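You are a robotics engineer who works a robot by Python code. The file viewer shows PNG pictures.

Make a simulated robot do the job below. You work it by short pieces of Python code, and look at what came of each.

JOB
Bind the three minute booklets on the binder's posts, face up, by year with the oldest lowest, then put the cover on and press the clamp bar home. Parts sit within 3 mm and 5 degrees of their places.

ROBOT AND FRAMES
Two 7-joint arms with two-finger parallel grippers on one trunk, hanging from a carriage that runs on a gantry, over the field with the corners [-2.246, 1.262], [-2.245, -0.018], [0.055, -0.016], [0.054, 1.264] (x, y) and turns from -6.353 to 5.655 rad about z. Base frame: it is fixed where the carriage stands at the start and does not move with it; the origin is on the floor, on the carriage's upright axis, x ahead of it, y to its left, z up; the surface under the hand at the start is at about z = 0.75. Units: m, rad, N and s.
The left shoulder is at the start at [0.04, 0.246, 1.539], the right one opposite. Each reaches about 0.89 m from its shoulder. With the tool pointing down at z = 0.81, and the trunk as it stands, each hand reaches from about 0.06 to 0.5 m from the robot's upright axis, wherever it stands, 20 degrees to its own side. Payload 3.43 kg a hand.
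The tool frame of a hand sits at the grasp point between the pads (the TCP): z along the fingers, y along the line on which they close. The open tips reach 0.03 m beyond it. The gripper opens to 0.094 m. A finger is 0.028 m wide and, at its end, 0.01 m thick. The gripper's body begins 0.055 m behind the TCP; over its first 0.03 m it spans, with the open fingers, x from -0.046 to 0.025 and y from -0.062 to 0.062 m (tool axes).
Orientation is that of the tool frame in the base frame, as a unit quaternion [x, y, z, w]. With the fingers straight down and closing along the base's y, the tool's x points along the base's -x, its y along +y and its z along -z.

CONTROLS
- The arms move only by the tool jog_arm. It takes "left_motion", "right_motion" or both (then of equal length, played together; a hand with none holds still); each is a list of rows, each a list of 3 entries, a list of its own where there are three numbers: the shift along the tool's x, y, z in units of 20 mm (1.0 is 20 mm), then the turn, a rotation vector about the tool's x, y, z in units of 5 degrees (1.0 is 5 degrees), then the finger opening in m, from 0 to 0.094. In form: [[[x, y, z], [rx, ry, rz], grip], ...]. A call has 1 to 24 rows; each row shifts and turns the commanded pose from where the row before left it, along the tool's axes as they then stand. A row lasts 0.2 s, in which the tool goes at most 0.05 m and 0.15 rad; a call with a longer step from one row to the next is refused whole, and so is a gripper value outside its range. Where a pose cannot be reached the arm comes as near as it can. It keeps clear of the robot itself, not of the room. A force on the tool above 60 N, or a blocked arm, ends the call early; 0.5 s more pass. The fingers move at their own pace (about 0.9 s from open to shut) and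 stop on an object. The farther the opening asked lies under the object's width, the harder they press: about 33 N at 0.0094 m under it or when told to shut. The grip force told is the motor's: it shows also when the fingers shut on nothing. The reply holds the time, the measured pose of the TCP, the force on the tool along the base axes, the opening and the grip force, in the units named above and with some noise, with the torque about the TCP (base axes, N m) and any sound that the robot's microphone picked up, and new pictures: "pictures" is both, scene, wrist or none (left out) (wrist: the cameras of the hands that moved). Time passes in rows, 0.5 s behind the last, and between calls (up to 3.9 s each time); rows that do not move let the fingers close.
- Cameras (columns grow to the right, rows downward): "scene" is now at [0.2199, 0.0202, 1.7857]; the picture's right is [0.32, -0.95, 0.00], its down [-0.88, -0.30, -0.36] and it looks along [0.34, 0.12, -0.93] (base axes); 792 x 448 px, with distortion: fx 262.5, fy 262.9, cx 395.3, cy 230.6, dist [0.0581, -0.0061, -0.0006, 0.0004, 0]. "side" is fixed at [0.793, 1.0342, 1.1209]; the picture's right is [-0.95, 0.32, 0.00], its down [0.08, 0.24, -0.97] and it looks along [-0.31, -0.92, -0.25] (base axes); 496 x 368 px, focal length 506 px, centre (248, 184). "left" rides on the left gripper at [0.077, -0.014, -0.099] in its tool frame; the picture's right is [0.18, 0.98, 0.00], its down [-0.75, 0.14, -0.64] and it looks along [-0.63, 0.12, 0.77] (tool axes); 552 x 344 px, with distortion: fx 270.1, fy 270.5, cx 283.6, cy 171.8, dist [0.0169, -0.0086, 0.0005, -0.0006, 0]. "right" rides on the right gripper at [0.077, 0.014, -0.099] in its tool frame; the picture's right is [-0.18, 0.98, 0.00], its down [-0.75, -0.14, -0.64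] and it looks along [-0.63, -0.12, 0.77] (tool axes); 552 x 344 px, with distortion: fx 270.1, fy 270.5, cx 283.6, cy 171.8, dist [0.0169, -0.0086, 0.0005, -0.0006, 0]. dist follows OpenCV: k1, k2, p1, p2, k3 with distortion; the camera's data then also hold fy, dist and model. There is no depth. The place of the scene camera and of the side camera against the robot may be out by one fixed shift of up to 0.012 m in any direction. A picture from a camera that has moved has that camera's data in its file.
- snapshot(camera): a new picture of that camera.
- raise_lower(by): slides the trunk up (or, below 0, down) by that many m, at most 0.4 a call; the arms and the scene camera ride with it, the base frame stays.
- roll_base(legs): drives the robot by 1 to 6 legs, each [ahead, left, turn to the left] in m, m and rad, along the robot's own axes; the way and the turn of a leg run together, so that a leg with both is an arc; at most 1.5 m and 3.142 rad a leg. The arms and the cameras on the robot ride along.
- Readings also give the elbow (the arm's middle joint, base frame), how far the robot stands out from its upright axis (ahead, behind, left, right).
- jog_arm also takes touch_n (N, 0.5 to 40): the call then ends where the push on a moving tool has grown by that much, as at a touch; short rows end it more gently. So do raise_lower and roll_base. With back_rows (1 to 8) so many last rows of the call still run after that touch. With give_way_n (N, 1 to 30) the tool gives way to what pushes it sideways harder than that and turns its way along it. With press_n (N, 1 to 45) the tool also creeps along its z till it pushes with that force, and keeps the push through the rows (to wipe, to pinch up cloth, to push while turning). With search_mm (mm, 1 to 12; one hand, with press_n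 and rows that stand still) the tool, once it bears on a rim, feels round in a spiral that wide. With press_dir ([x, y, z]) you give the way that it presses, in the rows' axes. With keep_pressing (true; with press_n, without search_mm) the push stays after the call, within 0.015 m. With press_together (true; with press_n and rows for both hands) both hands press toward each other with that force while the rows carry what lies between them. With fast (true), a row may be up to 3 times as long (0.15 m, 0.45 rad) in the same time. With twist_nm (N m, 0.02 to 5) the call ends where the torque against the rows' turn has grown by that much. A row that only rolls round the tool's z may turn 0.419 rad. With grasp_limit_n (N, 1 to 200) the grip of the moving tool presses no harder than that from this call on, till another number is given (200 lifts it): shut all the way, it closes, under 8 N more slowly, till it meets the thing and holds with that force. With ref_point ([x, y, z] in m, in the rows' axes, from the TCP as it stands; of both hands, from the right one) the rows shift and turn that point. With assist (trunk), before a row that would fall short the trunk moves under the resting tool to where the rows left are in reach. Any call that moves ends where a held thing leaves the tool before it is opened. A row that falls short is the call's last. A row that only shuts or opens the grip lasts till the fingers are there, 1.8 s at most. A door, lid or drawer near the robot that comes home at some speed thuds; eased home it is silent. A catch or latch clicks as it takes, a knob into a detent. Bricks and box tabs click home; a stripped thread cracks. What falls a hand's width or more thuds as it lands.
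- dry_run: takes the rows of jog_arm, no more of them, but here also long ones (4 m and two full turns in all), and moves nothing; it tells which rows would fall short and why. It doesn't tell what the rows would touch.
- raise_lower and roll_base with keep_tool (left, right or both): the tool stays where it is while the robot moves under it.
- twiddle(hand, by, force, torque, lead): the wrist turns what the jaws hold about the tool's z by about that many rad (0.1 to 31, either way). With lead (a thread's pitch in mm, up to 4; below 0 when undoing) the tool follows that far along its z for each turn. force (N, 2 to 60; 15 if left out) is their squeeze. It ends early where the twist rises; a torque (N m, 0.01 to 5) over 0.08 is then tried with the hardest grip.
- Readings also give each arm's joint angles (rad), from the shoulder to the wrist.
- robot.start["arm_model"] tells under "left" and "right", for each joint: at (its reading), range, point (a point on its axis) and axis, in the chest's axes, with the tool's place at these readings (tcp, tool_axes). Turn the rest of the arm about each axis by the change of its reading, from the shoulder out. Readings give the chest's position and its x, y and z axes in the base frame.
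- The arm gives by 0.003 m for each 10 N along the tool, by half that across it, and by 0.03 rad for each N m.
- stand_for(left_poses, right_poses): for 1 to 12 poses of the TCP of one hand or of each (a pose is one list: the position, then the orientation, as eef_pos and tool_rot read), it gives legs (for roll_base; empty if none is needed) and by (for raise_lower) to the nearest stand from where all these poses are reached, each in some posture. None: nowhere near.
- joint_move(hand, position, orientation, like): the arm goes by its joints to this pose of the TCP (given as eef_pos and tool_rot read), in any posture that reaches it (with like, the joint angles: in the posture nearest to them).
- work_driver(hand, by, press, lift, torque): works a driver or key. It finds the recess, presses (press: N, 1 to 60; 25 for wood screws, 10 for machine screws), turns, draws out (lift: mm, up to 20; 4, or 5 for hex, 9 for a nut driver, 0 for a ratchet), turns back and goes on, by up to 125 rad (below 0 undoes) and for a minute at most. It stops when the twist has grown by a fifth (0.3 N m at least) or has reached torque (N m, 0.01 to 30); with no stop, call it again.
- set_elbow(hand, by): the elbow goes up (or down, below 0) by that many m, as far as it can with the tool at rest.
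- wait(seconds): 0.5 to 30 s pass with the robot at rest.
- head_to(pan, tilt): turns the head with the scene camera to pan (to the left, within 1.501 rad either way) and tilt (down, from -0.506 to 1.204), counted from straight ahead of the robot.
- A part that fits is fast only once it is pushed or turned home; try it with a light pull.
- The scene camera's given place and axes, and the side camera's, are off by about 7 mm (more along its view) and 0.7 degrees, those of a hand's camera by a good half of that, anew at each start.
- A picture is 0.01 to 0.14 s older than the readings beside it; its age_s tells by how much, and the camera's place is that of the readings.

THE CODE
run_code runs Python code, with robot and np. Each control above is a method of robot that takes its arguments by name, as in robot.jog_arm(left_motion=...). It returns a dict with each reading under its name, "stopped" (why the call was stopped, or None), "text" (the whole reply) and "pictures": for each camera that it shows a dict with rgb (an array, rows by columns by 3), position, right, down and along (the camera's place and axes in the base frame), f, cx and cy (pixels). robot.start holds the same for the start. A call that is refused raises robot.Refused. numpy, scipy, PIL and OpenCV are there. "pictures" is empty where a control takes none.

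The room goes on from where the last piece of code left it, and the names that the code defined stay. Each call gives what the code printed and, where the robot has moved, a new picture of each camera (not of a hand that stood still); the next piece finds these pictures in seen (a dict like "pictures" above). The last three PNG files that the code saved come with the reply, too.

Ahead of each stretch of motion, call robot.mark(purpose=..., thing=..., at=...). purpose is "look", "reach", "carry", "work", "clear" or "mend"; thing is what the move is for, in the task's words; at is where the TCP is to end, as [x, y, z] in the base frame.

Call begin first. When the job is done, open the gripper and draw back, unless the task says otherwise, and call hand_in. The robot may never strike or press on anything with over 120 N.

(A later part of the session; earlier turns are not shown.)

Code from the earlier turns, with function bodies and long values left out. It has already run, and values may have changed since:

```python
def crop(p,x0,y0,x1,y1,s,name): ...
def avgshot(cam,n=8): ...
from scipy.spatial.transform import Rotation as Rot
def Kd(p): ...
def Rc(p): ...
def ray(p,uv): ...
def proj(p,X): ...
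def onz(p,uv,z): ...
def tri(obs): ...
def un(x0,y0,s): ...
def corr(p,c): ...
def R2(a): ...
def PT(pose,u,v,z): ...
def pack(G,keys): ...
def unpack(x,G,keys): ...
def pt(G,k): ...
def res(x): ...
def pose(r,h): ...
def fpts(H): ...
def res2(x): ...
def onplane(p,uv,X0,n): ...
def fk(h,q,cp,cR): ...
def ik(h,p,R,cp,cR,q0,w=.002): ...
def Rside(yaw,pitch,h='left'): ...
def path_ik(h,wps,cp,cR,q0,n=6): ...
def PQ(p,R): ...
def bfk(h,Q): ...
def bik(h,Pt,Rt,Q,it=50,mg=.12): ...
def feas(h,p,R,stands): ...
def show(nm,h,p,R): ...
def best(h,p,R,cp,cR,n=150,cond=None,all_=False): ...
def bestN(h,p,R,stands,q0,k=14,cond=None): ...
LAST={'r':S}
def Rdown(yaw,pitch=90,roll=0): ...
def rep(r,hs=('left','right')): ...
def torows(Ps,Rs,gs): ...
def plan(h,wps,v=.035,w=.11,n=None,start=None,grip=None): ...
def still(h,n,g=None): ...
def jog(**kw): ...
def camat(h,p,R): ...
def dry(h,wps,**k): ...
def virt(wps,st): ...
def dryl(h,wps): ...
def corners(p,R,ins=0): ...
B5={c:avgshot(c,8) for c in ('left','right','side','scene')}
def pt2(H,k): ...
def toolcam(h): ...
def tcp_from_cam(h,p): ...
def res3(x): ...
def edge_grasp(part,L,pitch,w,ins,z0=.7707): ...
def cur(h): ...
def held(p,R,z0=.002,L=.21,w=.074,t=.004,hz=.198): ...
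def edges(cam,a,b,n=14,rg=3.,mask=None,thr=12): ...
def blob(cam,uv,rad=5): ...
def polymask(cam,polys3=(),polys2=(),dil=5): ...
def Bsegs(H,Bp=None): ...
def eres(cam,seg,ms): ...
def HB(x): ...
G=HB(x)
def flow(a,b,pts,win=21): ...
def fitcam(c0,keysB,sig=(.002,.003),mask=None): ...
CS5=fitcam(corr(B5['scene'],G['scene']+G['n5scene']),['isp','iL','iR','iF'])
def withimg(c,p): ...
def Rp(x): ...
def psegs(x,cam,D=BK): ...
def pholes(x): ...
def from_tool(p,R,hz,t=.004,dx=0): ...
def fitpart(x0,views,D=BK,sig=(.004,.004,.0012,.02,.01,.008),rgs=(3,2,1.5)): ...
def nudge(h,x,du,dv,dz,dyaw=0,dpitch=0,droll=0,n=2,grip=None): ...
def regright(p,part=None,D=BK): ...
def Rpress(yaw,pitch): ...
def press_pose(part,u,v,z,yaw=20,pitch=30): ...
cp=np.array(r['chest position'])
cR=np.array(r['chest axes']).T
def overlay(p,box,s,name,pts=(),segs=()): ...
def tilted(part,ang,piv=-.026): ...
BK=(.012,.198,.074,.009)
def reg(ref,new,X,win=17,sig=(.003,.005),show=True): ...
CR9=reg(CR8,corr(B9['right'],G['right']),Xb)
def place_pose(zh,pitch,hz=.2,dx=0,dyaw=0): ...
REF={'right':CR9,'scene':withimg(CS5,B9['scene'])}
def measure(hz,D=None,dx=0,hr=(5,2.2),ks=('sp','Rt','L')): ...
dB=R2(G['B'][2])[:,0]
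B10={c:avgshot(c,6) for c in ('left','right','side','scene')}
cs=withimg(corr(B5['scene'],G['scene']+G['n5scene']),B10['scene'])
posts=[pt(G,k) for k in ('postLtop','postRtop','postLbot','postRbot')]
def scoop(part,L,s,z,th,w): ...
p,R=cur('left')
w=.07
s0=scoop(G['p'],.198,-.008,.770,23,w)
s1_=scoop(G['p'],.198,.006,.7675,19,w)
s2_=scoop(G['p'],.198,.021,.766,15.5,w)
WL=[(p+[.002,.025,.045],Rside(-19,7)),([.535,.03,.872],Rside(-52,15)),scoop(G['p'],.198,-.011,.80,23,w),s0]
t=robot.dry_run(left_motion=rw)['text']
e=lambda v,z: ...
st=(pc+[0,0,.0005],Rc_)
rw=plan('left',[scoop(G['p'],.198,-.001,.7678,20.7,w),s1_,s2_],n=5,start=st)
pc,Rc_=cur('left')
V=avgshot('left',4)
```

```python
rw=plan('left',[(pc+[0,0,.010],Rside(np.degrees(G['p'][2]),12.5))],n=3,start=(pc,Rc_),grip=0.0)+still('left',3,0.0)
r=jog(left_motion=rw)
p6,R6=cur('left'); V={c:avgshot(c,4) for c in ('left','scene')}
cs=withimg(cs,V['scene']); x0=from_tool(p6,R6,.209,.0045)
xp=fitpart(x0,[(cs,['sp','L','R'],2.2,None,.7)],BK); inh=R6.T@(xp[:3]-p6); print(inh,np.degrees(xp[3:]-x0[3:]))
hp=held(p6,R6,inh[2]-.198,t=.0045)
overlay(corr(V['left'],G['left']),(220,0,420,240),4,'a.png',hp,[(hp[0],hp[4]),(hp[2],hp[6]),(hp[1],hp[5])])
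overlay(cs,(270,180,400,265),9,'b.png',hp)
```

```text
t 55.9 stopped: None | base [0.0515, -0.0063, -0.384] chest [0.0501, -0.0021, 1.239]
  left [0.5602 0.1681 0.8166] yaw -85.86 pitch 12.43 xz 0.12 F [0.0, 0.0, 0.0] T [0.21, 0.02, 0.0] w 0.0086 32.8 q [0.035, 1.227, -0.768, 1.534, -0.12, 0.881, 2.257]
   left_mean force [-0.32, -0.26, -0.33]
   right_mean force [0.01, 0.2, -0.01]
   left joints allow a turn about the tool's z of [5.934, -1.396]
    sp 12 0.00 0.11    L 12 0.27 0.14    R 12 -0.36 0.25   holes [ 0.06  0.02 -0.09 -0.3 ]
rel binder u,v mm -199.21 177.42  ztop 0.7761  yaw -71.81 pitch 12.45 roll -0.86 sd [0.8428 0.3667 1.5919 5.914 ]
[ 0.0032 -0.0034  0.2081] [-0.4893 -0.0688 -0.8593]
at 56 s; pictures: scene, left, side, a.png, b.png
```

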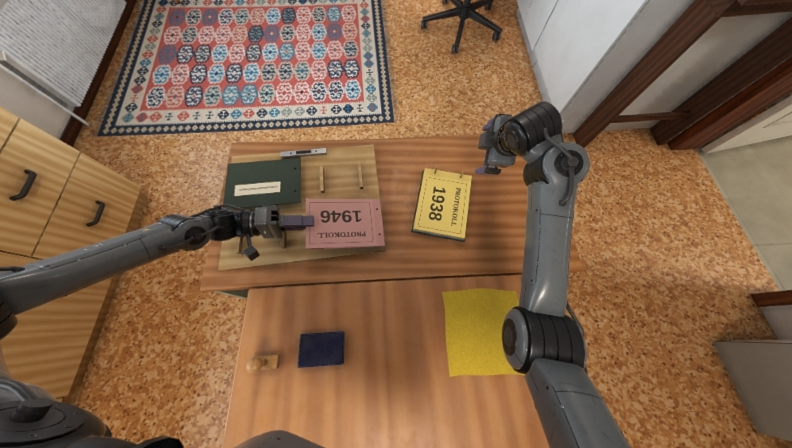

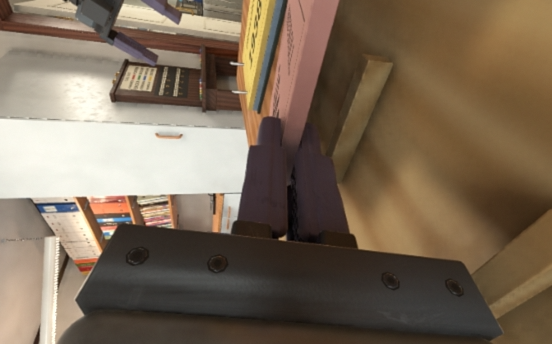

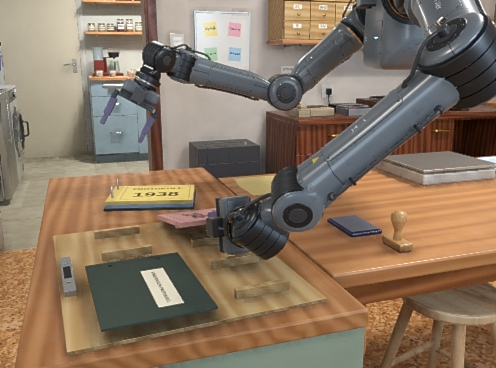

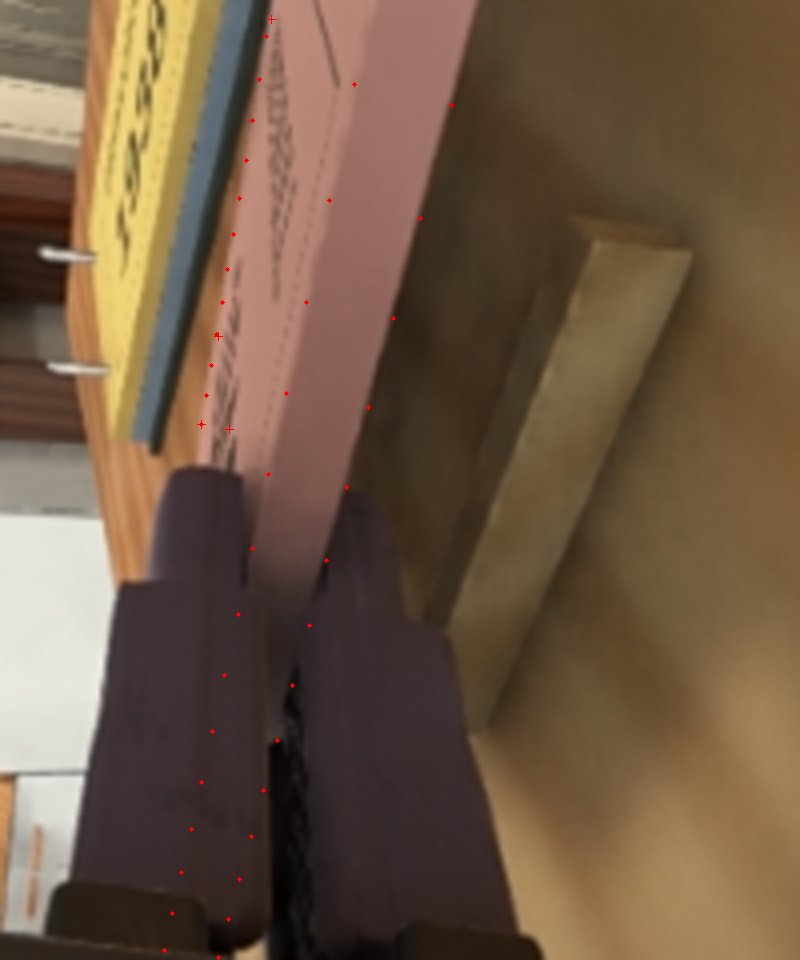

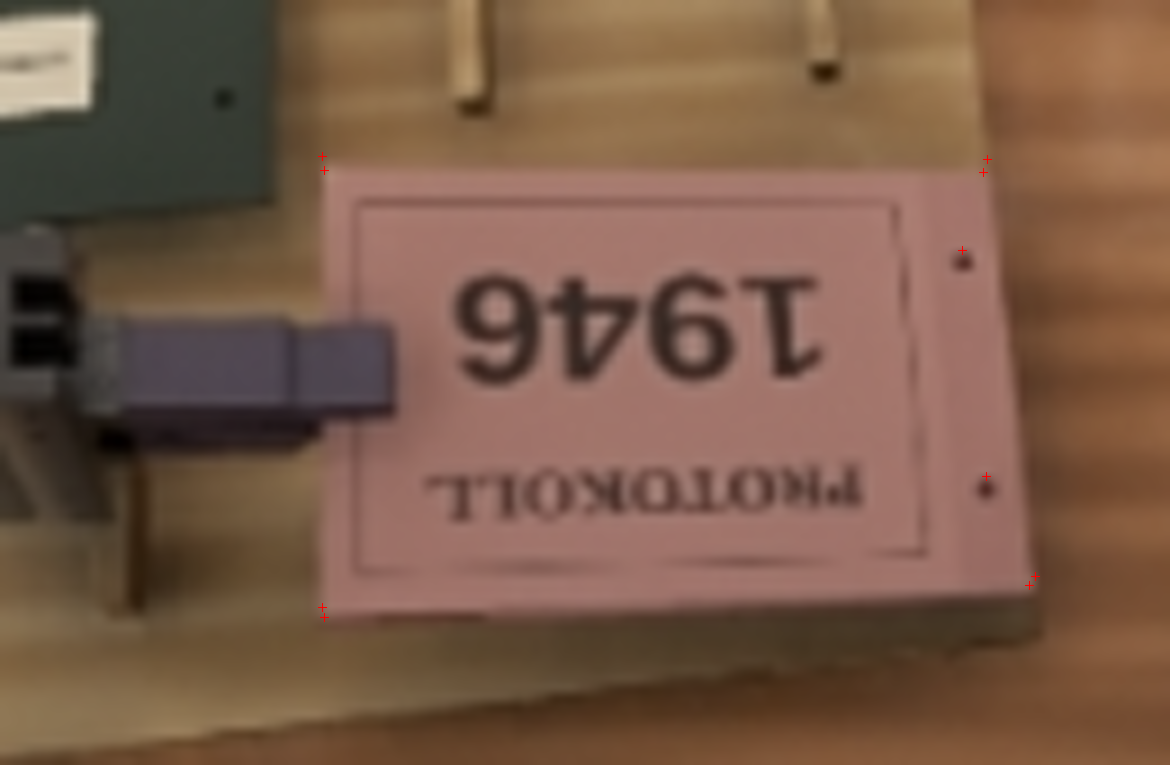

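```python
BK=(.012,.198,.074,.0085)
V=avgshot('right',4); print(flow(REF['right'],V,[(150,100),(250,150)]),flow(B10['right'],V,[(340,10),(345,60),(345,125)]))
REF['right']=withimg(CR9,V)
hov=place_pose(.818,3,.208,.003,.3)
Wc=[(p6+[0,0,.032],Rside(-85,5)),([.56,.02,.862],Rside(-50,3)),(hov[0]+[.012,.06,.022],Rside(-22,3)),hov]
rw=plan('left',Wc,v=.03,w=.095,start=(p6,R6)); t=robot.dry_run(left_motion=rw)['text']; print(len(rw),t)
overlay(REF['right'],(315,40,375,150),8,'c.png',posts[:2]+[PT(G['B'],0,v,.7725) for v in (.04,-.04)])
if 'every row' in t:
    robot.mark(purpose='carry',thing='minute booklet 1946',at=list(place_pose(.79,4,.208,.003)[0]))
    r=jog(left_motion=rw); print(r['left_elbow'],hov[0])
    xc,V=measure(.208,dx=.003)
```

```text
[[0.1882 0.0327 0.9969]
 [0.1238 0.0687 0.9961]] [[-0.712   0.3742  0.9949]
 [-0.575   0.3033  0.989 ]
 [-0.4879  0.2355  0.9912]]
17 every row is in reach
t 60.1 stopped: None | base [0.0515, -0.0063, -0.384] chest [0.0502, -0.0018, 1.2392]
  left [ 0.5178 -0.2051  0.8286] yaw -14.15 pitch 3.07 xz 0.38 F [-0.9, -0.5, -1.4] T [0.05, 0.2, -0.04] w 0.0086 33.3 q [0.061, -0.147, -0.915, 1.302, 1.059, 0.038, 1.658]
   left joints allow a turn about the tool's z of [4.887, 0.0]
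[0.1912, 0.1279, 0.9094] [ 0.5193 -0.2031  0.8289]
kin [-0.0003 -0.0014  0.8225] [ 0.4962  3.0428 -0.3914]
drift right [[0.02, -0.11, 1.0], [0.06, -0.07, 1.0], [0.2, -0.63, 1.0]] scene [0.13 0.08 1.  ]
    sp 12 -0.11 0.11    Rt 8 -0.05 0.09    L 4 0.03 0.06   holes [-0.01 -0.03 -0.07  0.05]
rel binder u,v mm -0.23 -2.40  ztop 0.8225  yaw 0.02 pitch 3.04 roll -0.41 sd [0.4912 0.5031 0.8084 3.0845]
    sp 12 -0.04 0.07    L 12 -0.20 0.14    R 11 0.12 0.13   holes [ 0.1  -0.22 -0.19  0.03]
    sp 12 -0.09 0.14    L 12 -0.08 0.12    R 12 -0.02 0.20
rel binder u,v mm -1.89 -1.17  ztop 0.8219  yaw 0.07 pitch 2.96 roll -0.59 sd [0.6375 0.4875 0.6516 4.5329]
    sp 12 -0.29 0.11    Rt 8 0.16 0.11    L 4 -0.16 0.07   holes [ 0.07 -0.21  0.    0.07]
    sp 12 0.41 0.07    L 12 -0.32 0.17    R 12 0.03 0.28   holes [ 0.24 -0.69 -0.14 -0.35]
    sp 12 0.32 0.10    L 12 -0.14 0.10    R 10 0.33 0.12
rel binder u,v mm 0.28 -1.38  ztop 0.8210  yaw 0.17 pitch 3.16 roll -0.14 sd [0.2495 0.2321 0.3878 2.2853]
at 60 s; pictures: scene, left, side, c.png, a.png, b.png
```

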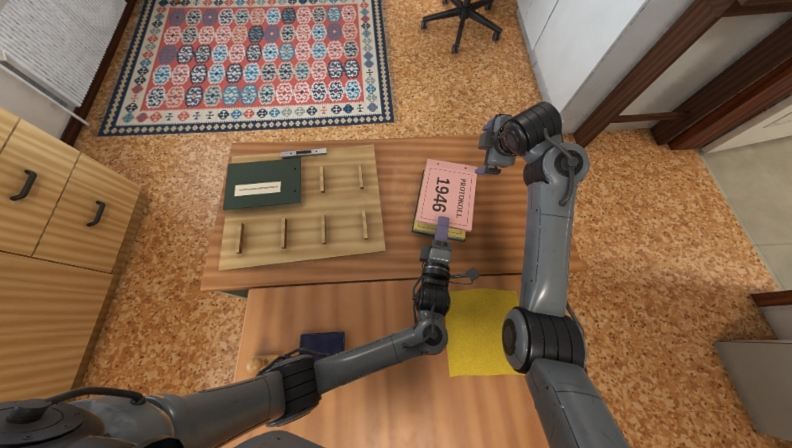

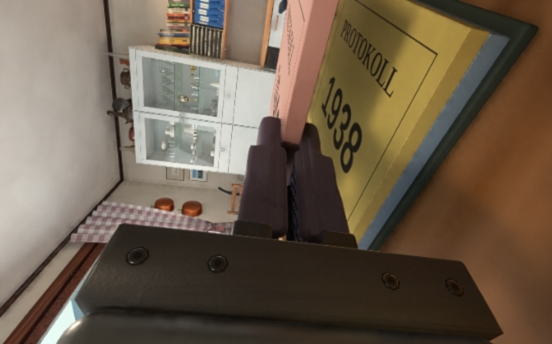

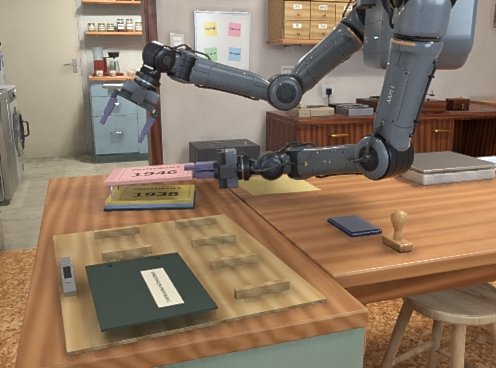

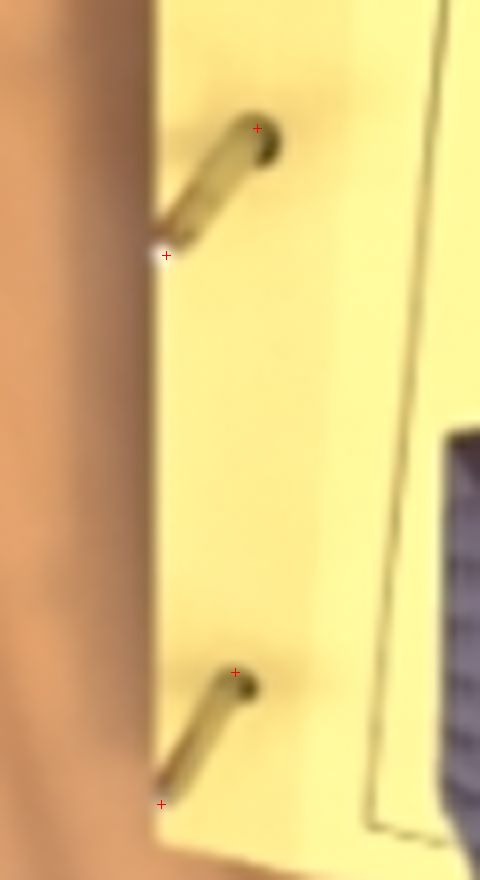

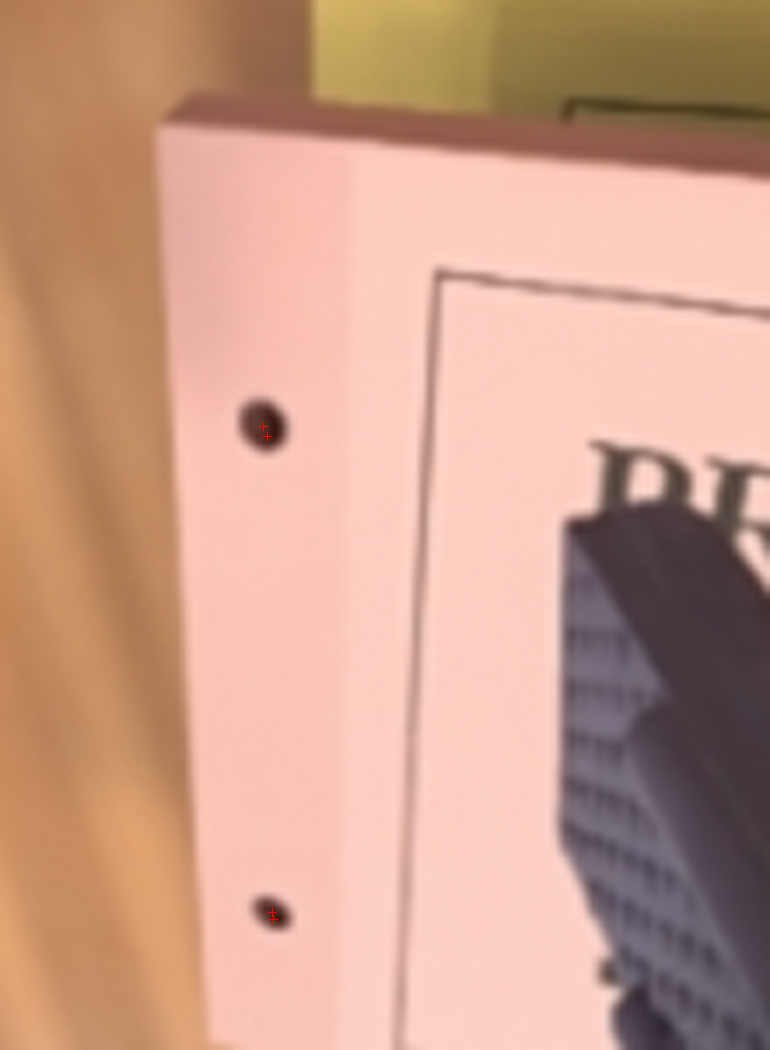

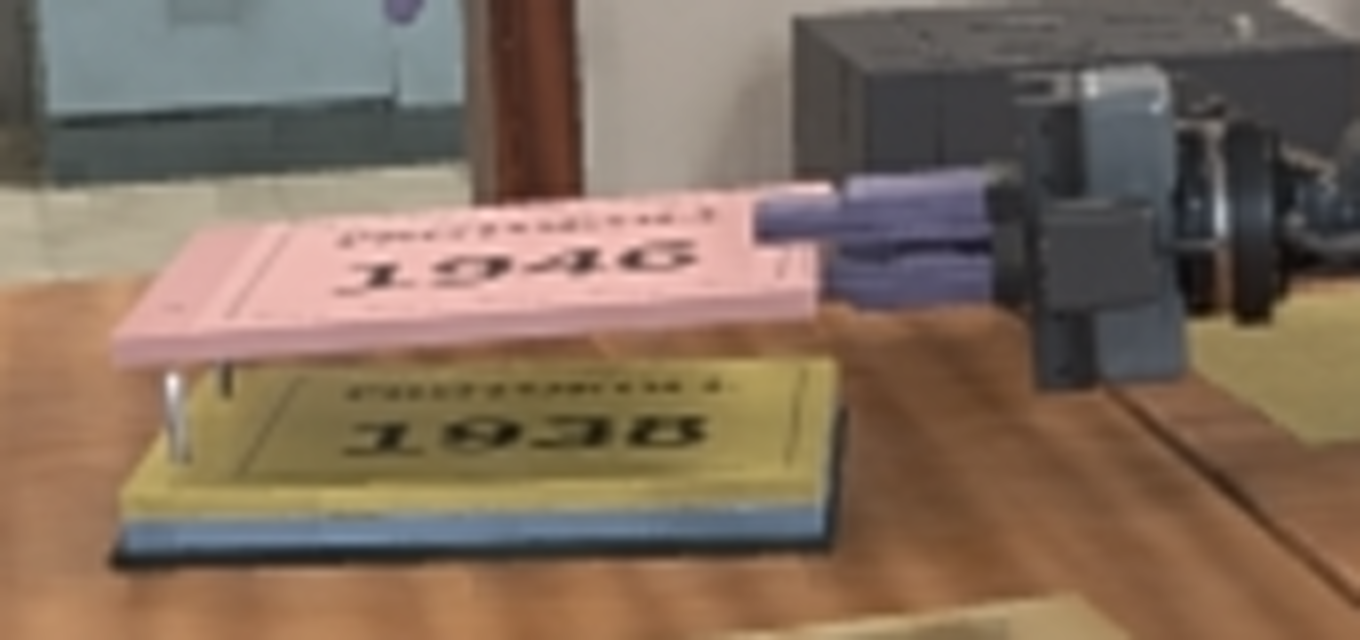

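```python
def thread(h,x,du,dv,dz1,dz,dyaw=0,dpitch=0,droll=0,n=3):
    p,R=cur(h); Rb=R2(G['B'][2]); W_=[]
    for z_,dp in ((dz1,0),(dz,dpitch)):
        D=Rb@Rot.from_euler('ZYX',np.radians([dyaw,dp,droll])).as_matrix()@Rb.T
        W_.append((x[:3]+Rb@np.array([du,dv,z_])*1e-3+D@(p-x[:3]),D@R))
    print('from',p,'to',W_[1][0])
    return plan(h,[W_[0]],n=1,start=(p,R))+plan(h,[W_[1]],n=n,start=W_[0])
r=jog(left_motion=thread('left',xc,0,1.7,-5,-28,0,1.1,.3)+still('left',2),touch_n=3)
V={c:avgshot(c,4) for c in ('right','side')}
overlay(withimg(REF['right'],V['right']),(290,0,400,170),6,'a.png',posts[:2])
overlay(V['side'],(90,140,320,220),6,'b.png')
```

```text
from [ 0.5188 -0.2049  0.83  ] to [ 0.5194 -0.2034  0.806 ]
t 61.9 stopped: None | base [0.0515, -0.0063, -0.384] chest [0.0501, -0.0021, 1.2389]
  left [ 0.5196 -0.203   0.8066] yaw -14.13 pitch 3.97 xz -0.32 F [0.2, 0.5, -1.8] T [0.07, 0.21, -0.01] w 0.0086 33.1 q [0.082, -0.148, -0.923, 1.216, 1.068, 0.042, 1.717]
   left_mean force [-0.31, 0.07, -2.23]
   right_mean force [-0.32, 0.42, -0.16]
   left joints allow a turn about the tool's z of [5.061, 0.0]
at 62 s; pictures: scene, left, side, a.png, b.png
```

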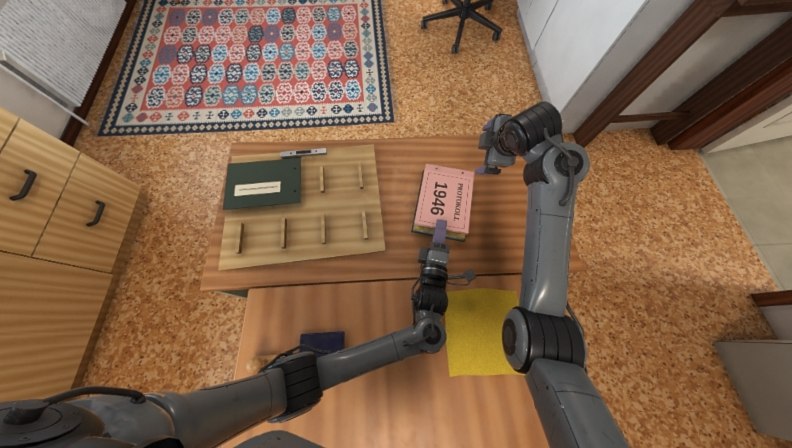

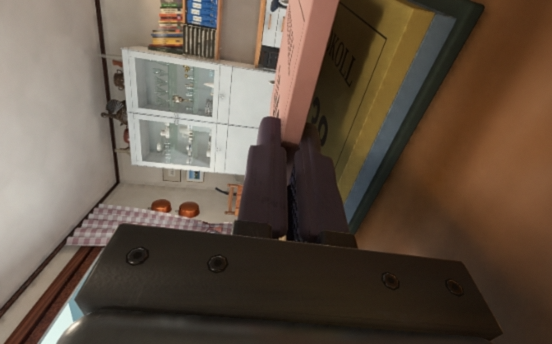

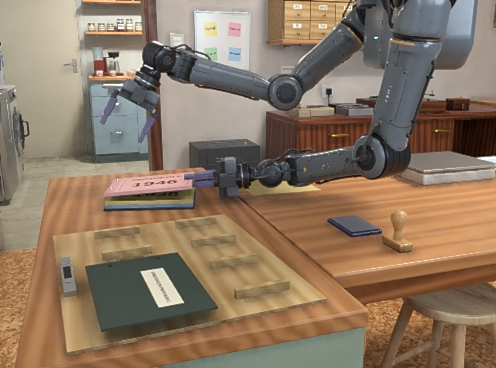

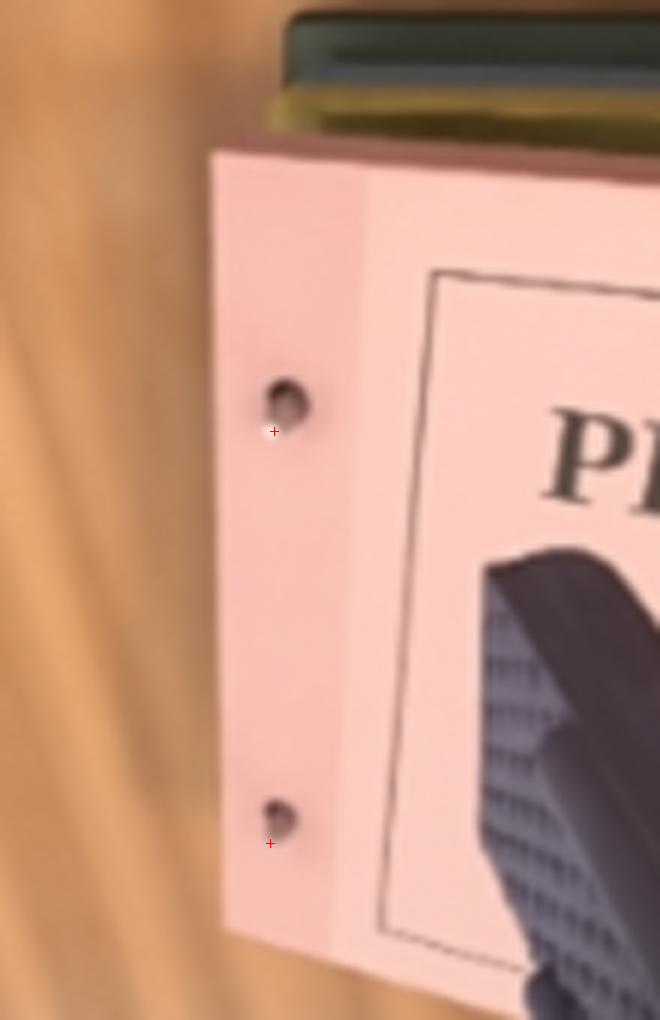

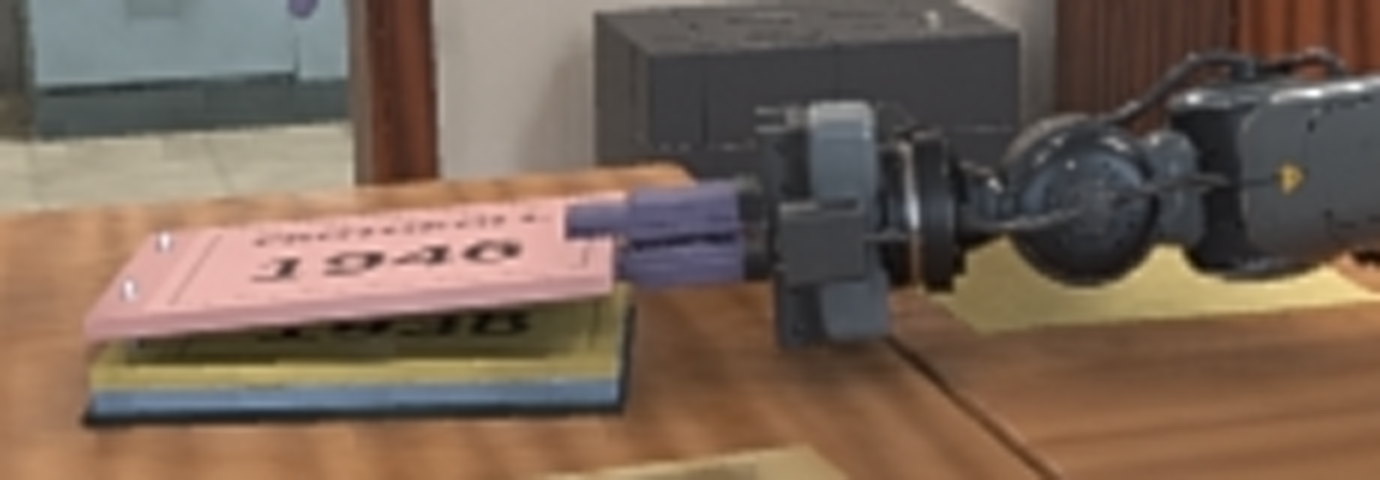

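```python
p,R=cur('left'); dB=R2(G['B'][2])[:,0]
robot.mark(purpose='clear',thing='minute booklet 1946',at=list(p-dB*.033))
rw=still('left',1,.038)+plan('left',[(p-dB*.033,R)],n=2,start=(p,R),grip=.038); t=robot.dry_run(left_motion=rw)['text']; print(t)
if 'every' in t: r=jog(left_motion=rw)
B11={c:avgshot(c,6) for c in ('left','right','side','scene')}
CR11=withimg(CR9,B11['right']); CS11=withimg(CS5,B11['scene'])
overlay(CR11,(290,0,552,200),5,'a.png',posts[:2])
overlay(B11['side'],(90,160,260,220),8,'b.png')
gp,gR=edge_grasp(G['c'],.201,6,.055,.0235,z0=.7703); dc=R2(G['c'][2])[:,0]; print(gp)
p,R=cur('left')
for sh in (.30,.36):
    o=np.array([0,sh,0])
    WL=[(p+[.003,.025,.04],Rside(-19,6)),([.60,-.02,.858],Rside(-52,6)),(gp-dc*.032-o+[0,0,.045],gR)]
    print(sh,dryl('left',WL+[(gp-dc*.032-o,gR),(gp-o,gR)]))
    for nm,q,e_,m,pts in path_ik('left',[('',a,b) for a,b in WL+[(gp-dc*.032-o,gR),(gp-o,gR)]],cp,cR,r['left_joint angles'])[2:]: print(np.round(q,2),round(e_,4),pts[3],pts[4])
```

```text
every row is in reach
t 63.5 stopped: None | base [0.0515, -0.0063, -0.384] chest [0.0504, -0.0022, 1.239]
  left [ 0.4881 -0.1943  0.8071] yaw -14.13 pitch 3.97 xz -0.32 F [0.2, 0.7, 0.6] T [0.02, 0.01, -0.01] w 0.0385 0.0 q [0.012, -0.134, -0.958, 1.29, 1.103, 0.065, 1.682]
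   left joints allow a turn about the tool's z of [4.887, -0.175]
[0.7095 0.4185 0.7983]
0.3 every row is in reach
[ 0.66  0.97 -1.18  0.95 -0.14  1.19  2.4 ] 0.0 [0.4097 0.4013 1.0774] [0.6397 0.3589 0.915 ]
[ 0.67  0.83 -1.24  0.71 -0.08  1.3   2.39] 0.0 [0.4181 0.3625 1.051 ] [0.6391 0.3506 0.8718]
[ 0.69  0.8  -1.24  0.74 -0.09  1.23  2.39] 0.0 [0.4214 0.3542 1.0487] [0.6419 0.3237 0.8712]
0.36 every row is in reach
[ 0.68  0.91 -1.15  1.01 -0.18  1.07  2.37] 0.0 [0.4163 0.3844 1.0682] [0.6436 0.3081 0.9146]
[ 0.69  0.78 -1.22  0.79 -0.14  1.17  2.34] 0.0 [0.4224 0.3489 1.0462] [0.643  0.3005 0.8726]
[ 0.71  0.74 -1.23  0.8  -0.14  1.12  2.35] 0.0 [0.4269 0.3352 1.0426] [0.6457 0.2725 0.8715]
at 63 s; pictures: scene, left, side, a.png, b.png
```

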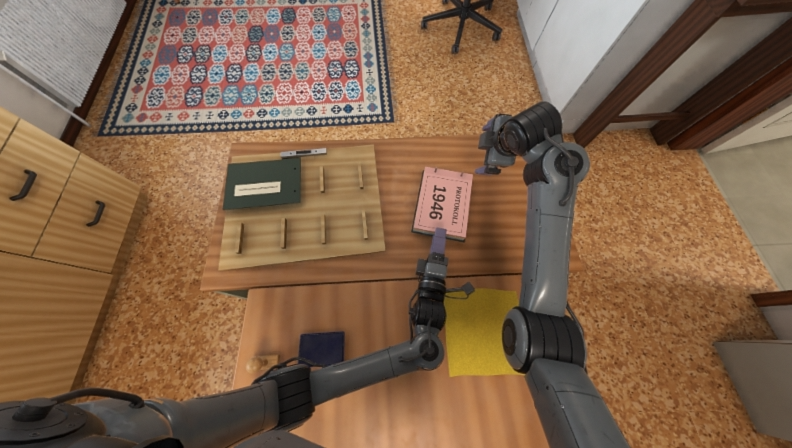

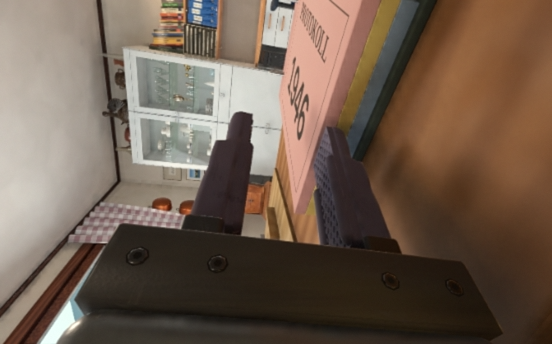

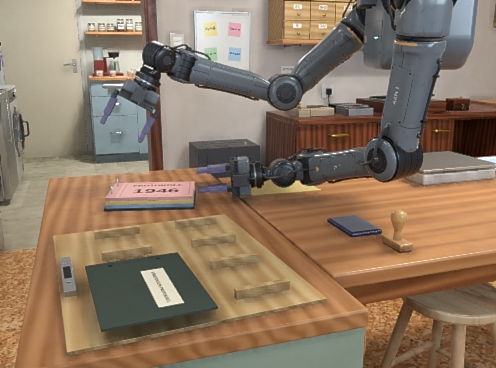

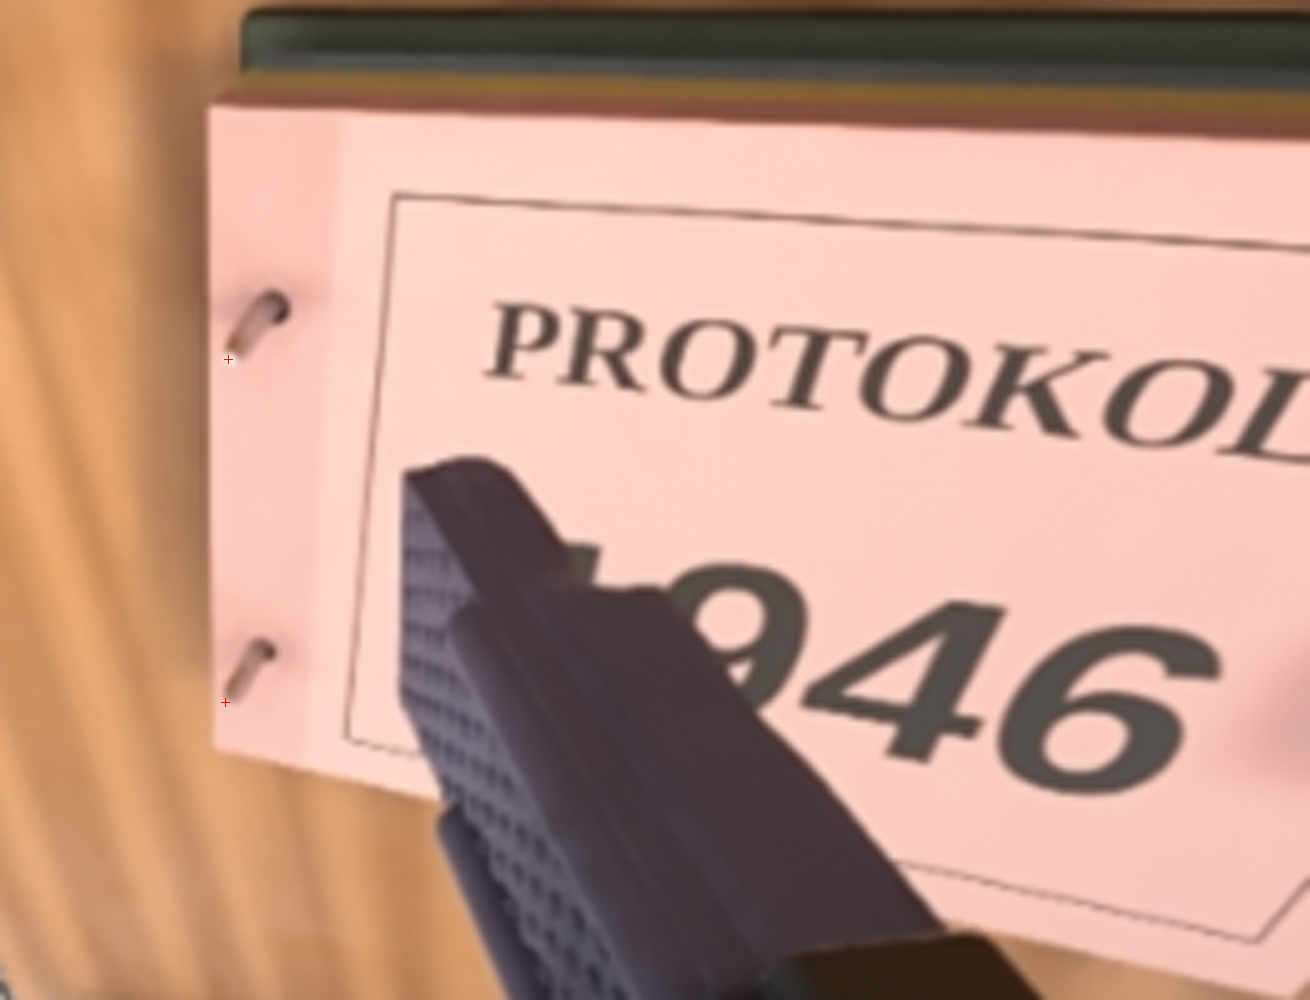

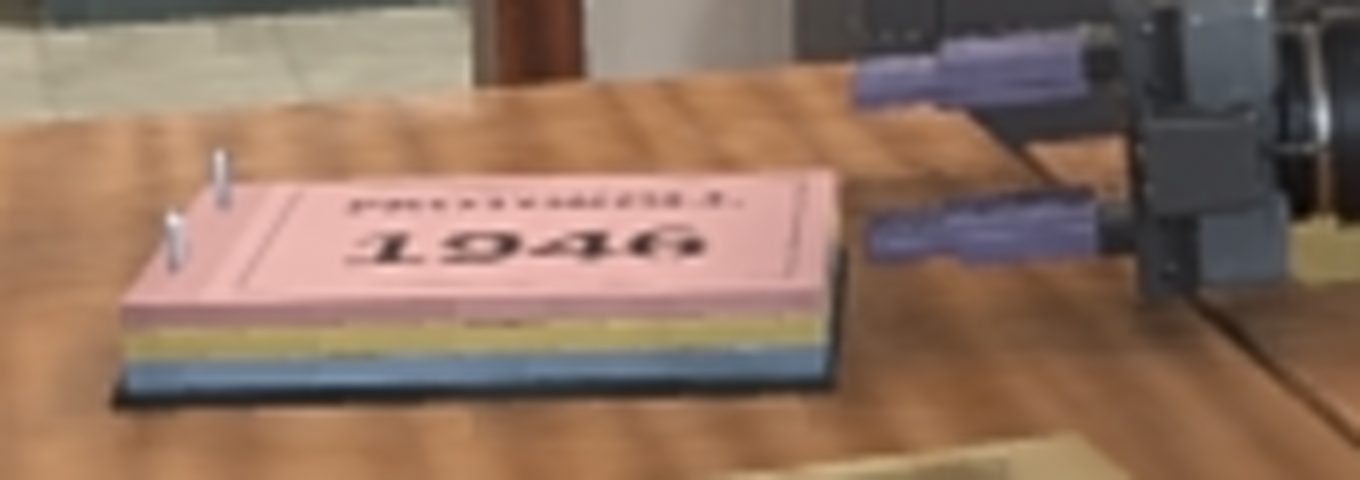

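```python
sh=.30; o=np.array([0,sh,0]); p,R=cur('left')
WL=[(p+[.003,.025,.04],Rside(-19,6)),([.60,-.01,.858],Rside(-52,6)),(gp-dc*.034-o+[0,0,.045],gR)]
rw=plan('left',WL,start=(p,R),grip=.055,v=.036,w=.11)
for i in range(3): rw[i][2]=.038
t=robot.dry_run(left_motion=rw)['text']; print(len(rw),t)
def leg(dx,dy,dh=0):
    h=LAST['r']['robot x, y, heading'][2]+dh/2; v=R2(h).T@[dx,dy,0]; k=1 if abs(dh)<1e-6 else (dh/2)/np.sin(dh/2)
    return [float(v[0]*k),float(v[1]*k),float(dh)]
if 'every' in t:
    robot.mark(purpose='reach',thing='cover',at=list(gp))
    r=jog(left_motion=rw)
    r=rep(robot.roll_base(legs=[leg(0,sh)]))
```

```text
14 every row is in reach
t 66.7 stopped: None | base [0.0515, -0.0063, -0.384] chest [0.0508, -0.0017, 1.239]
  left [0.7061 0.1536 0.8431] yaw -86.04 pitch 5.69 xz 0.37 F [0.0, -0.2, 0.4] T [0.01, 0.01, -0.01] w 0.0554 0.0 q [0.641, 0.96, -1.1, 0.937, -0.281, 1.192, 2.292]
   left joints allow a turn about the tool's z of [6.283, -1.571]
t 69.1 stopped: None | base [0.052, 0.3015, -0.384] chest [0.0522, 0.3004, 1.239]
  left [0.7085 0.4532 0.8422] yaw -86.12 pitch 5.85 xz 0.29 F [0.0, 0.9, -1.0] T [0.0, -0.02, 0.02] w 0.0554 0.0 q [0.637, 0.962, -1.098, 0.942, -0.279, 1.189, 2.292]
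  right [ 0.6783 -0.0161  0.9444] yaw 0.66 pitch 60.46 xz -5.14 F [0.8, 0.2, -0.6] T [-0.01, 0.02, -0.02] w 0.0942 0.0 q [0.749, -0.127, -0.127, 1.183, -0.63, -1.4, -0.956]
at 69 s; pictures: scene, right, left, side
```

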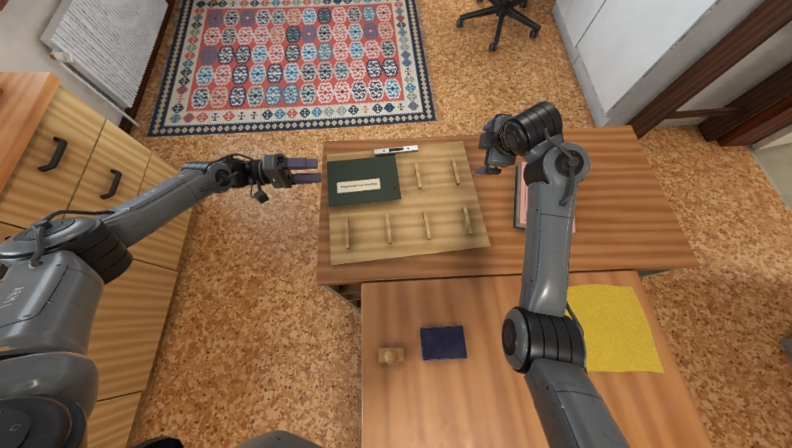

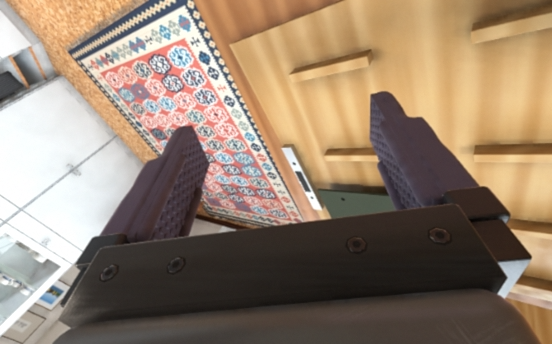

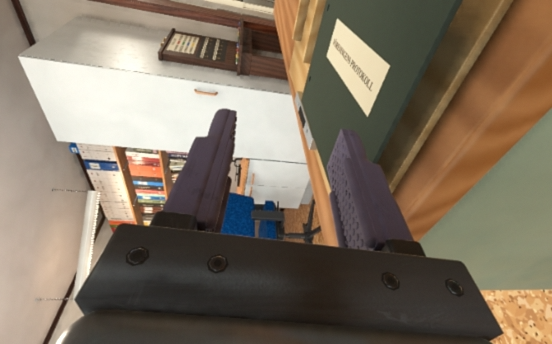

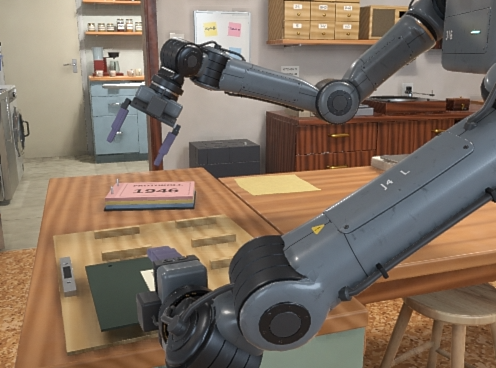

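```python
B12={c:avgshot(c,6) for c in ('left','right','side','scene')}
def cur2(h):
    a,Ra=cur(h); b,Rb=pose(LAST['r'],h); return (a+b)/2,Rot.from_matrix([Ra,Rb]).mean().as_matrix()
st=cur2('left')
r=jog(left_motion=plan('left',[(gp-dc*.031,gR)],n=3,start=st))
V=avgshot('left',4); pc,Rc_=tcp_from_cam('left',V); print(pc,gp-dc*.031)
e=lambda v,z:PT(G['c'],-.201,v,z)
overlay(corr(V,G['left']),(220,0,490,260),4,'a.png',[e(.078,.7748),e(.078,.7715)],[(e(.078,.7715),e(-.078,.7715))])
overlay(corr(B12['right'],G['right']),(270,130,350,220),10,'b.png',[pt(G,'bar+'),pt(G,'bar-'),pt(G,'hc+')])
overlay(corr(B12['side'],G['side']),(45,245,95,305),14,'c.png',[pt(G,'bar+'),pt(G,'bar-')])
```

```text
t 70.3 stopped: None | base [0.052, 0.3018, -0.386] chest [0.0522, 0.3004, 1.239]
  left [0.7075 0.4486 0.7981] yaw -86.12 pitch 5.85 xz 0.29 F [0.3, 0.5, 0.3] T [0.01, -0.02, 0.02] w 0.0554 0.0 q [0.668, 0.831, -1.178, 0.723, -0.255, 1.281, 2.248]
   left joints allow a turn about the tool's z of [6.283, -1.396]
[0.708  0.4489 0.7991] [0.7074 0.4494 0.7983]
at 70 s; pictures: scene, left, side, a.png, b.png, c.png
```

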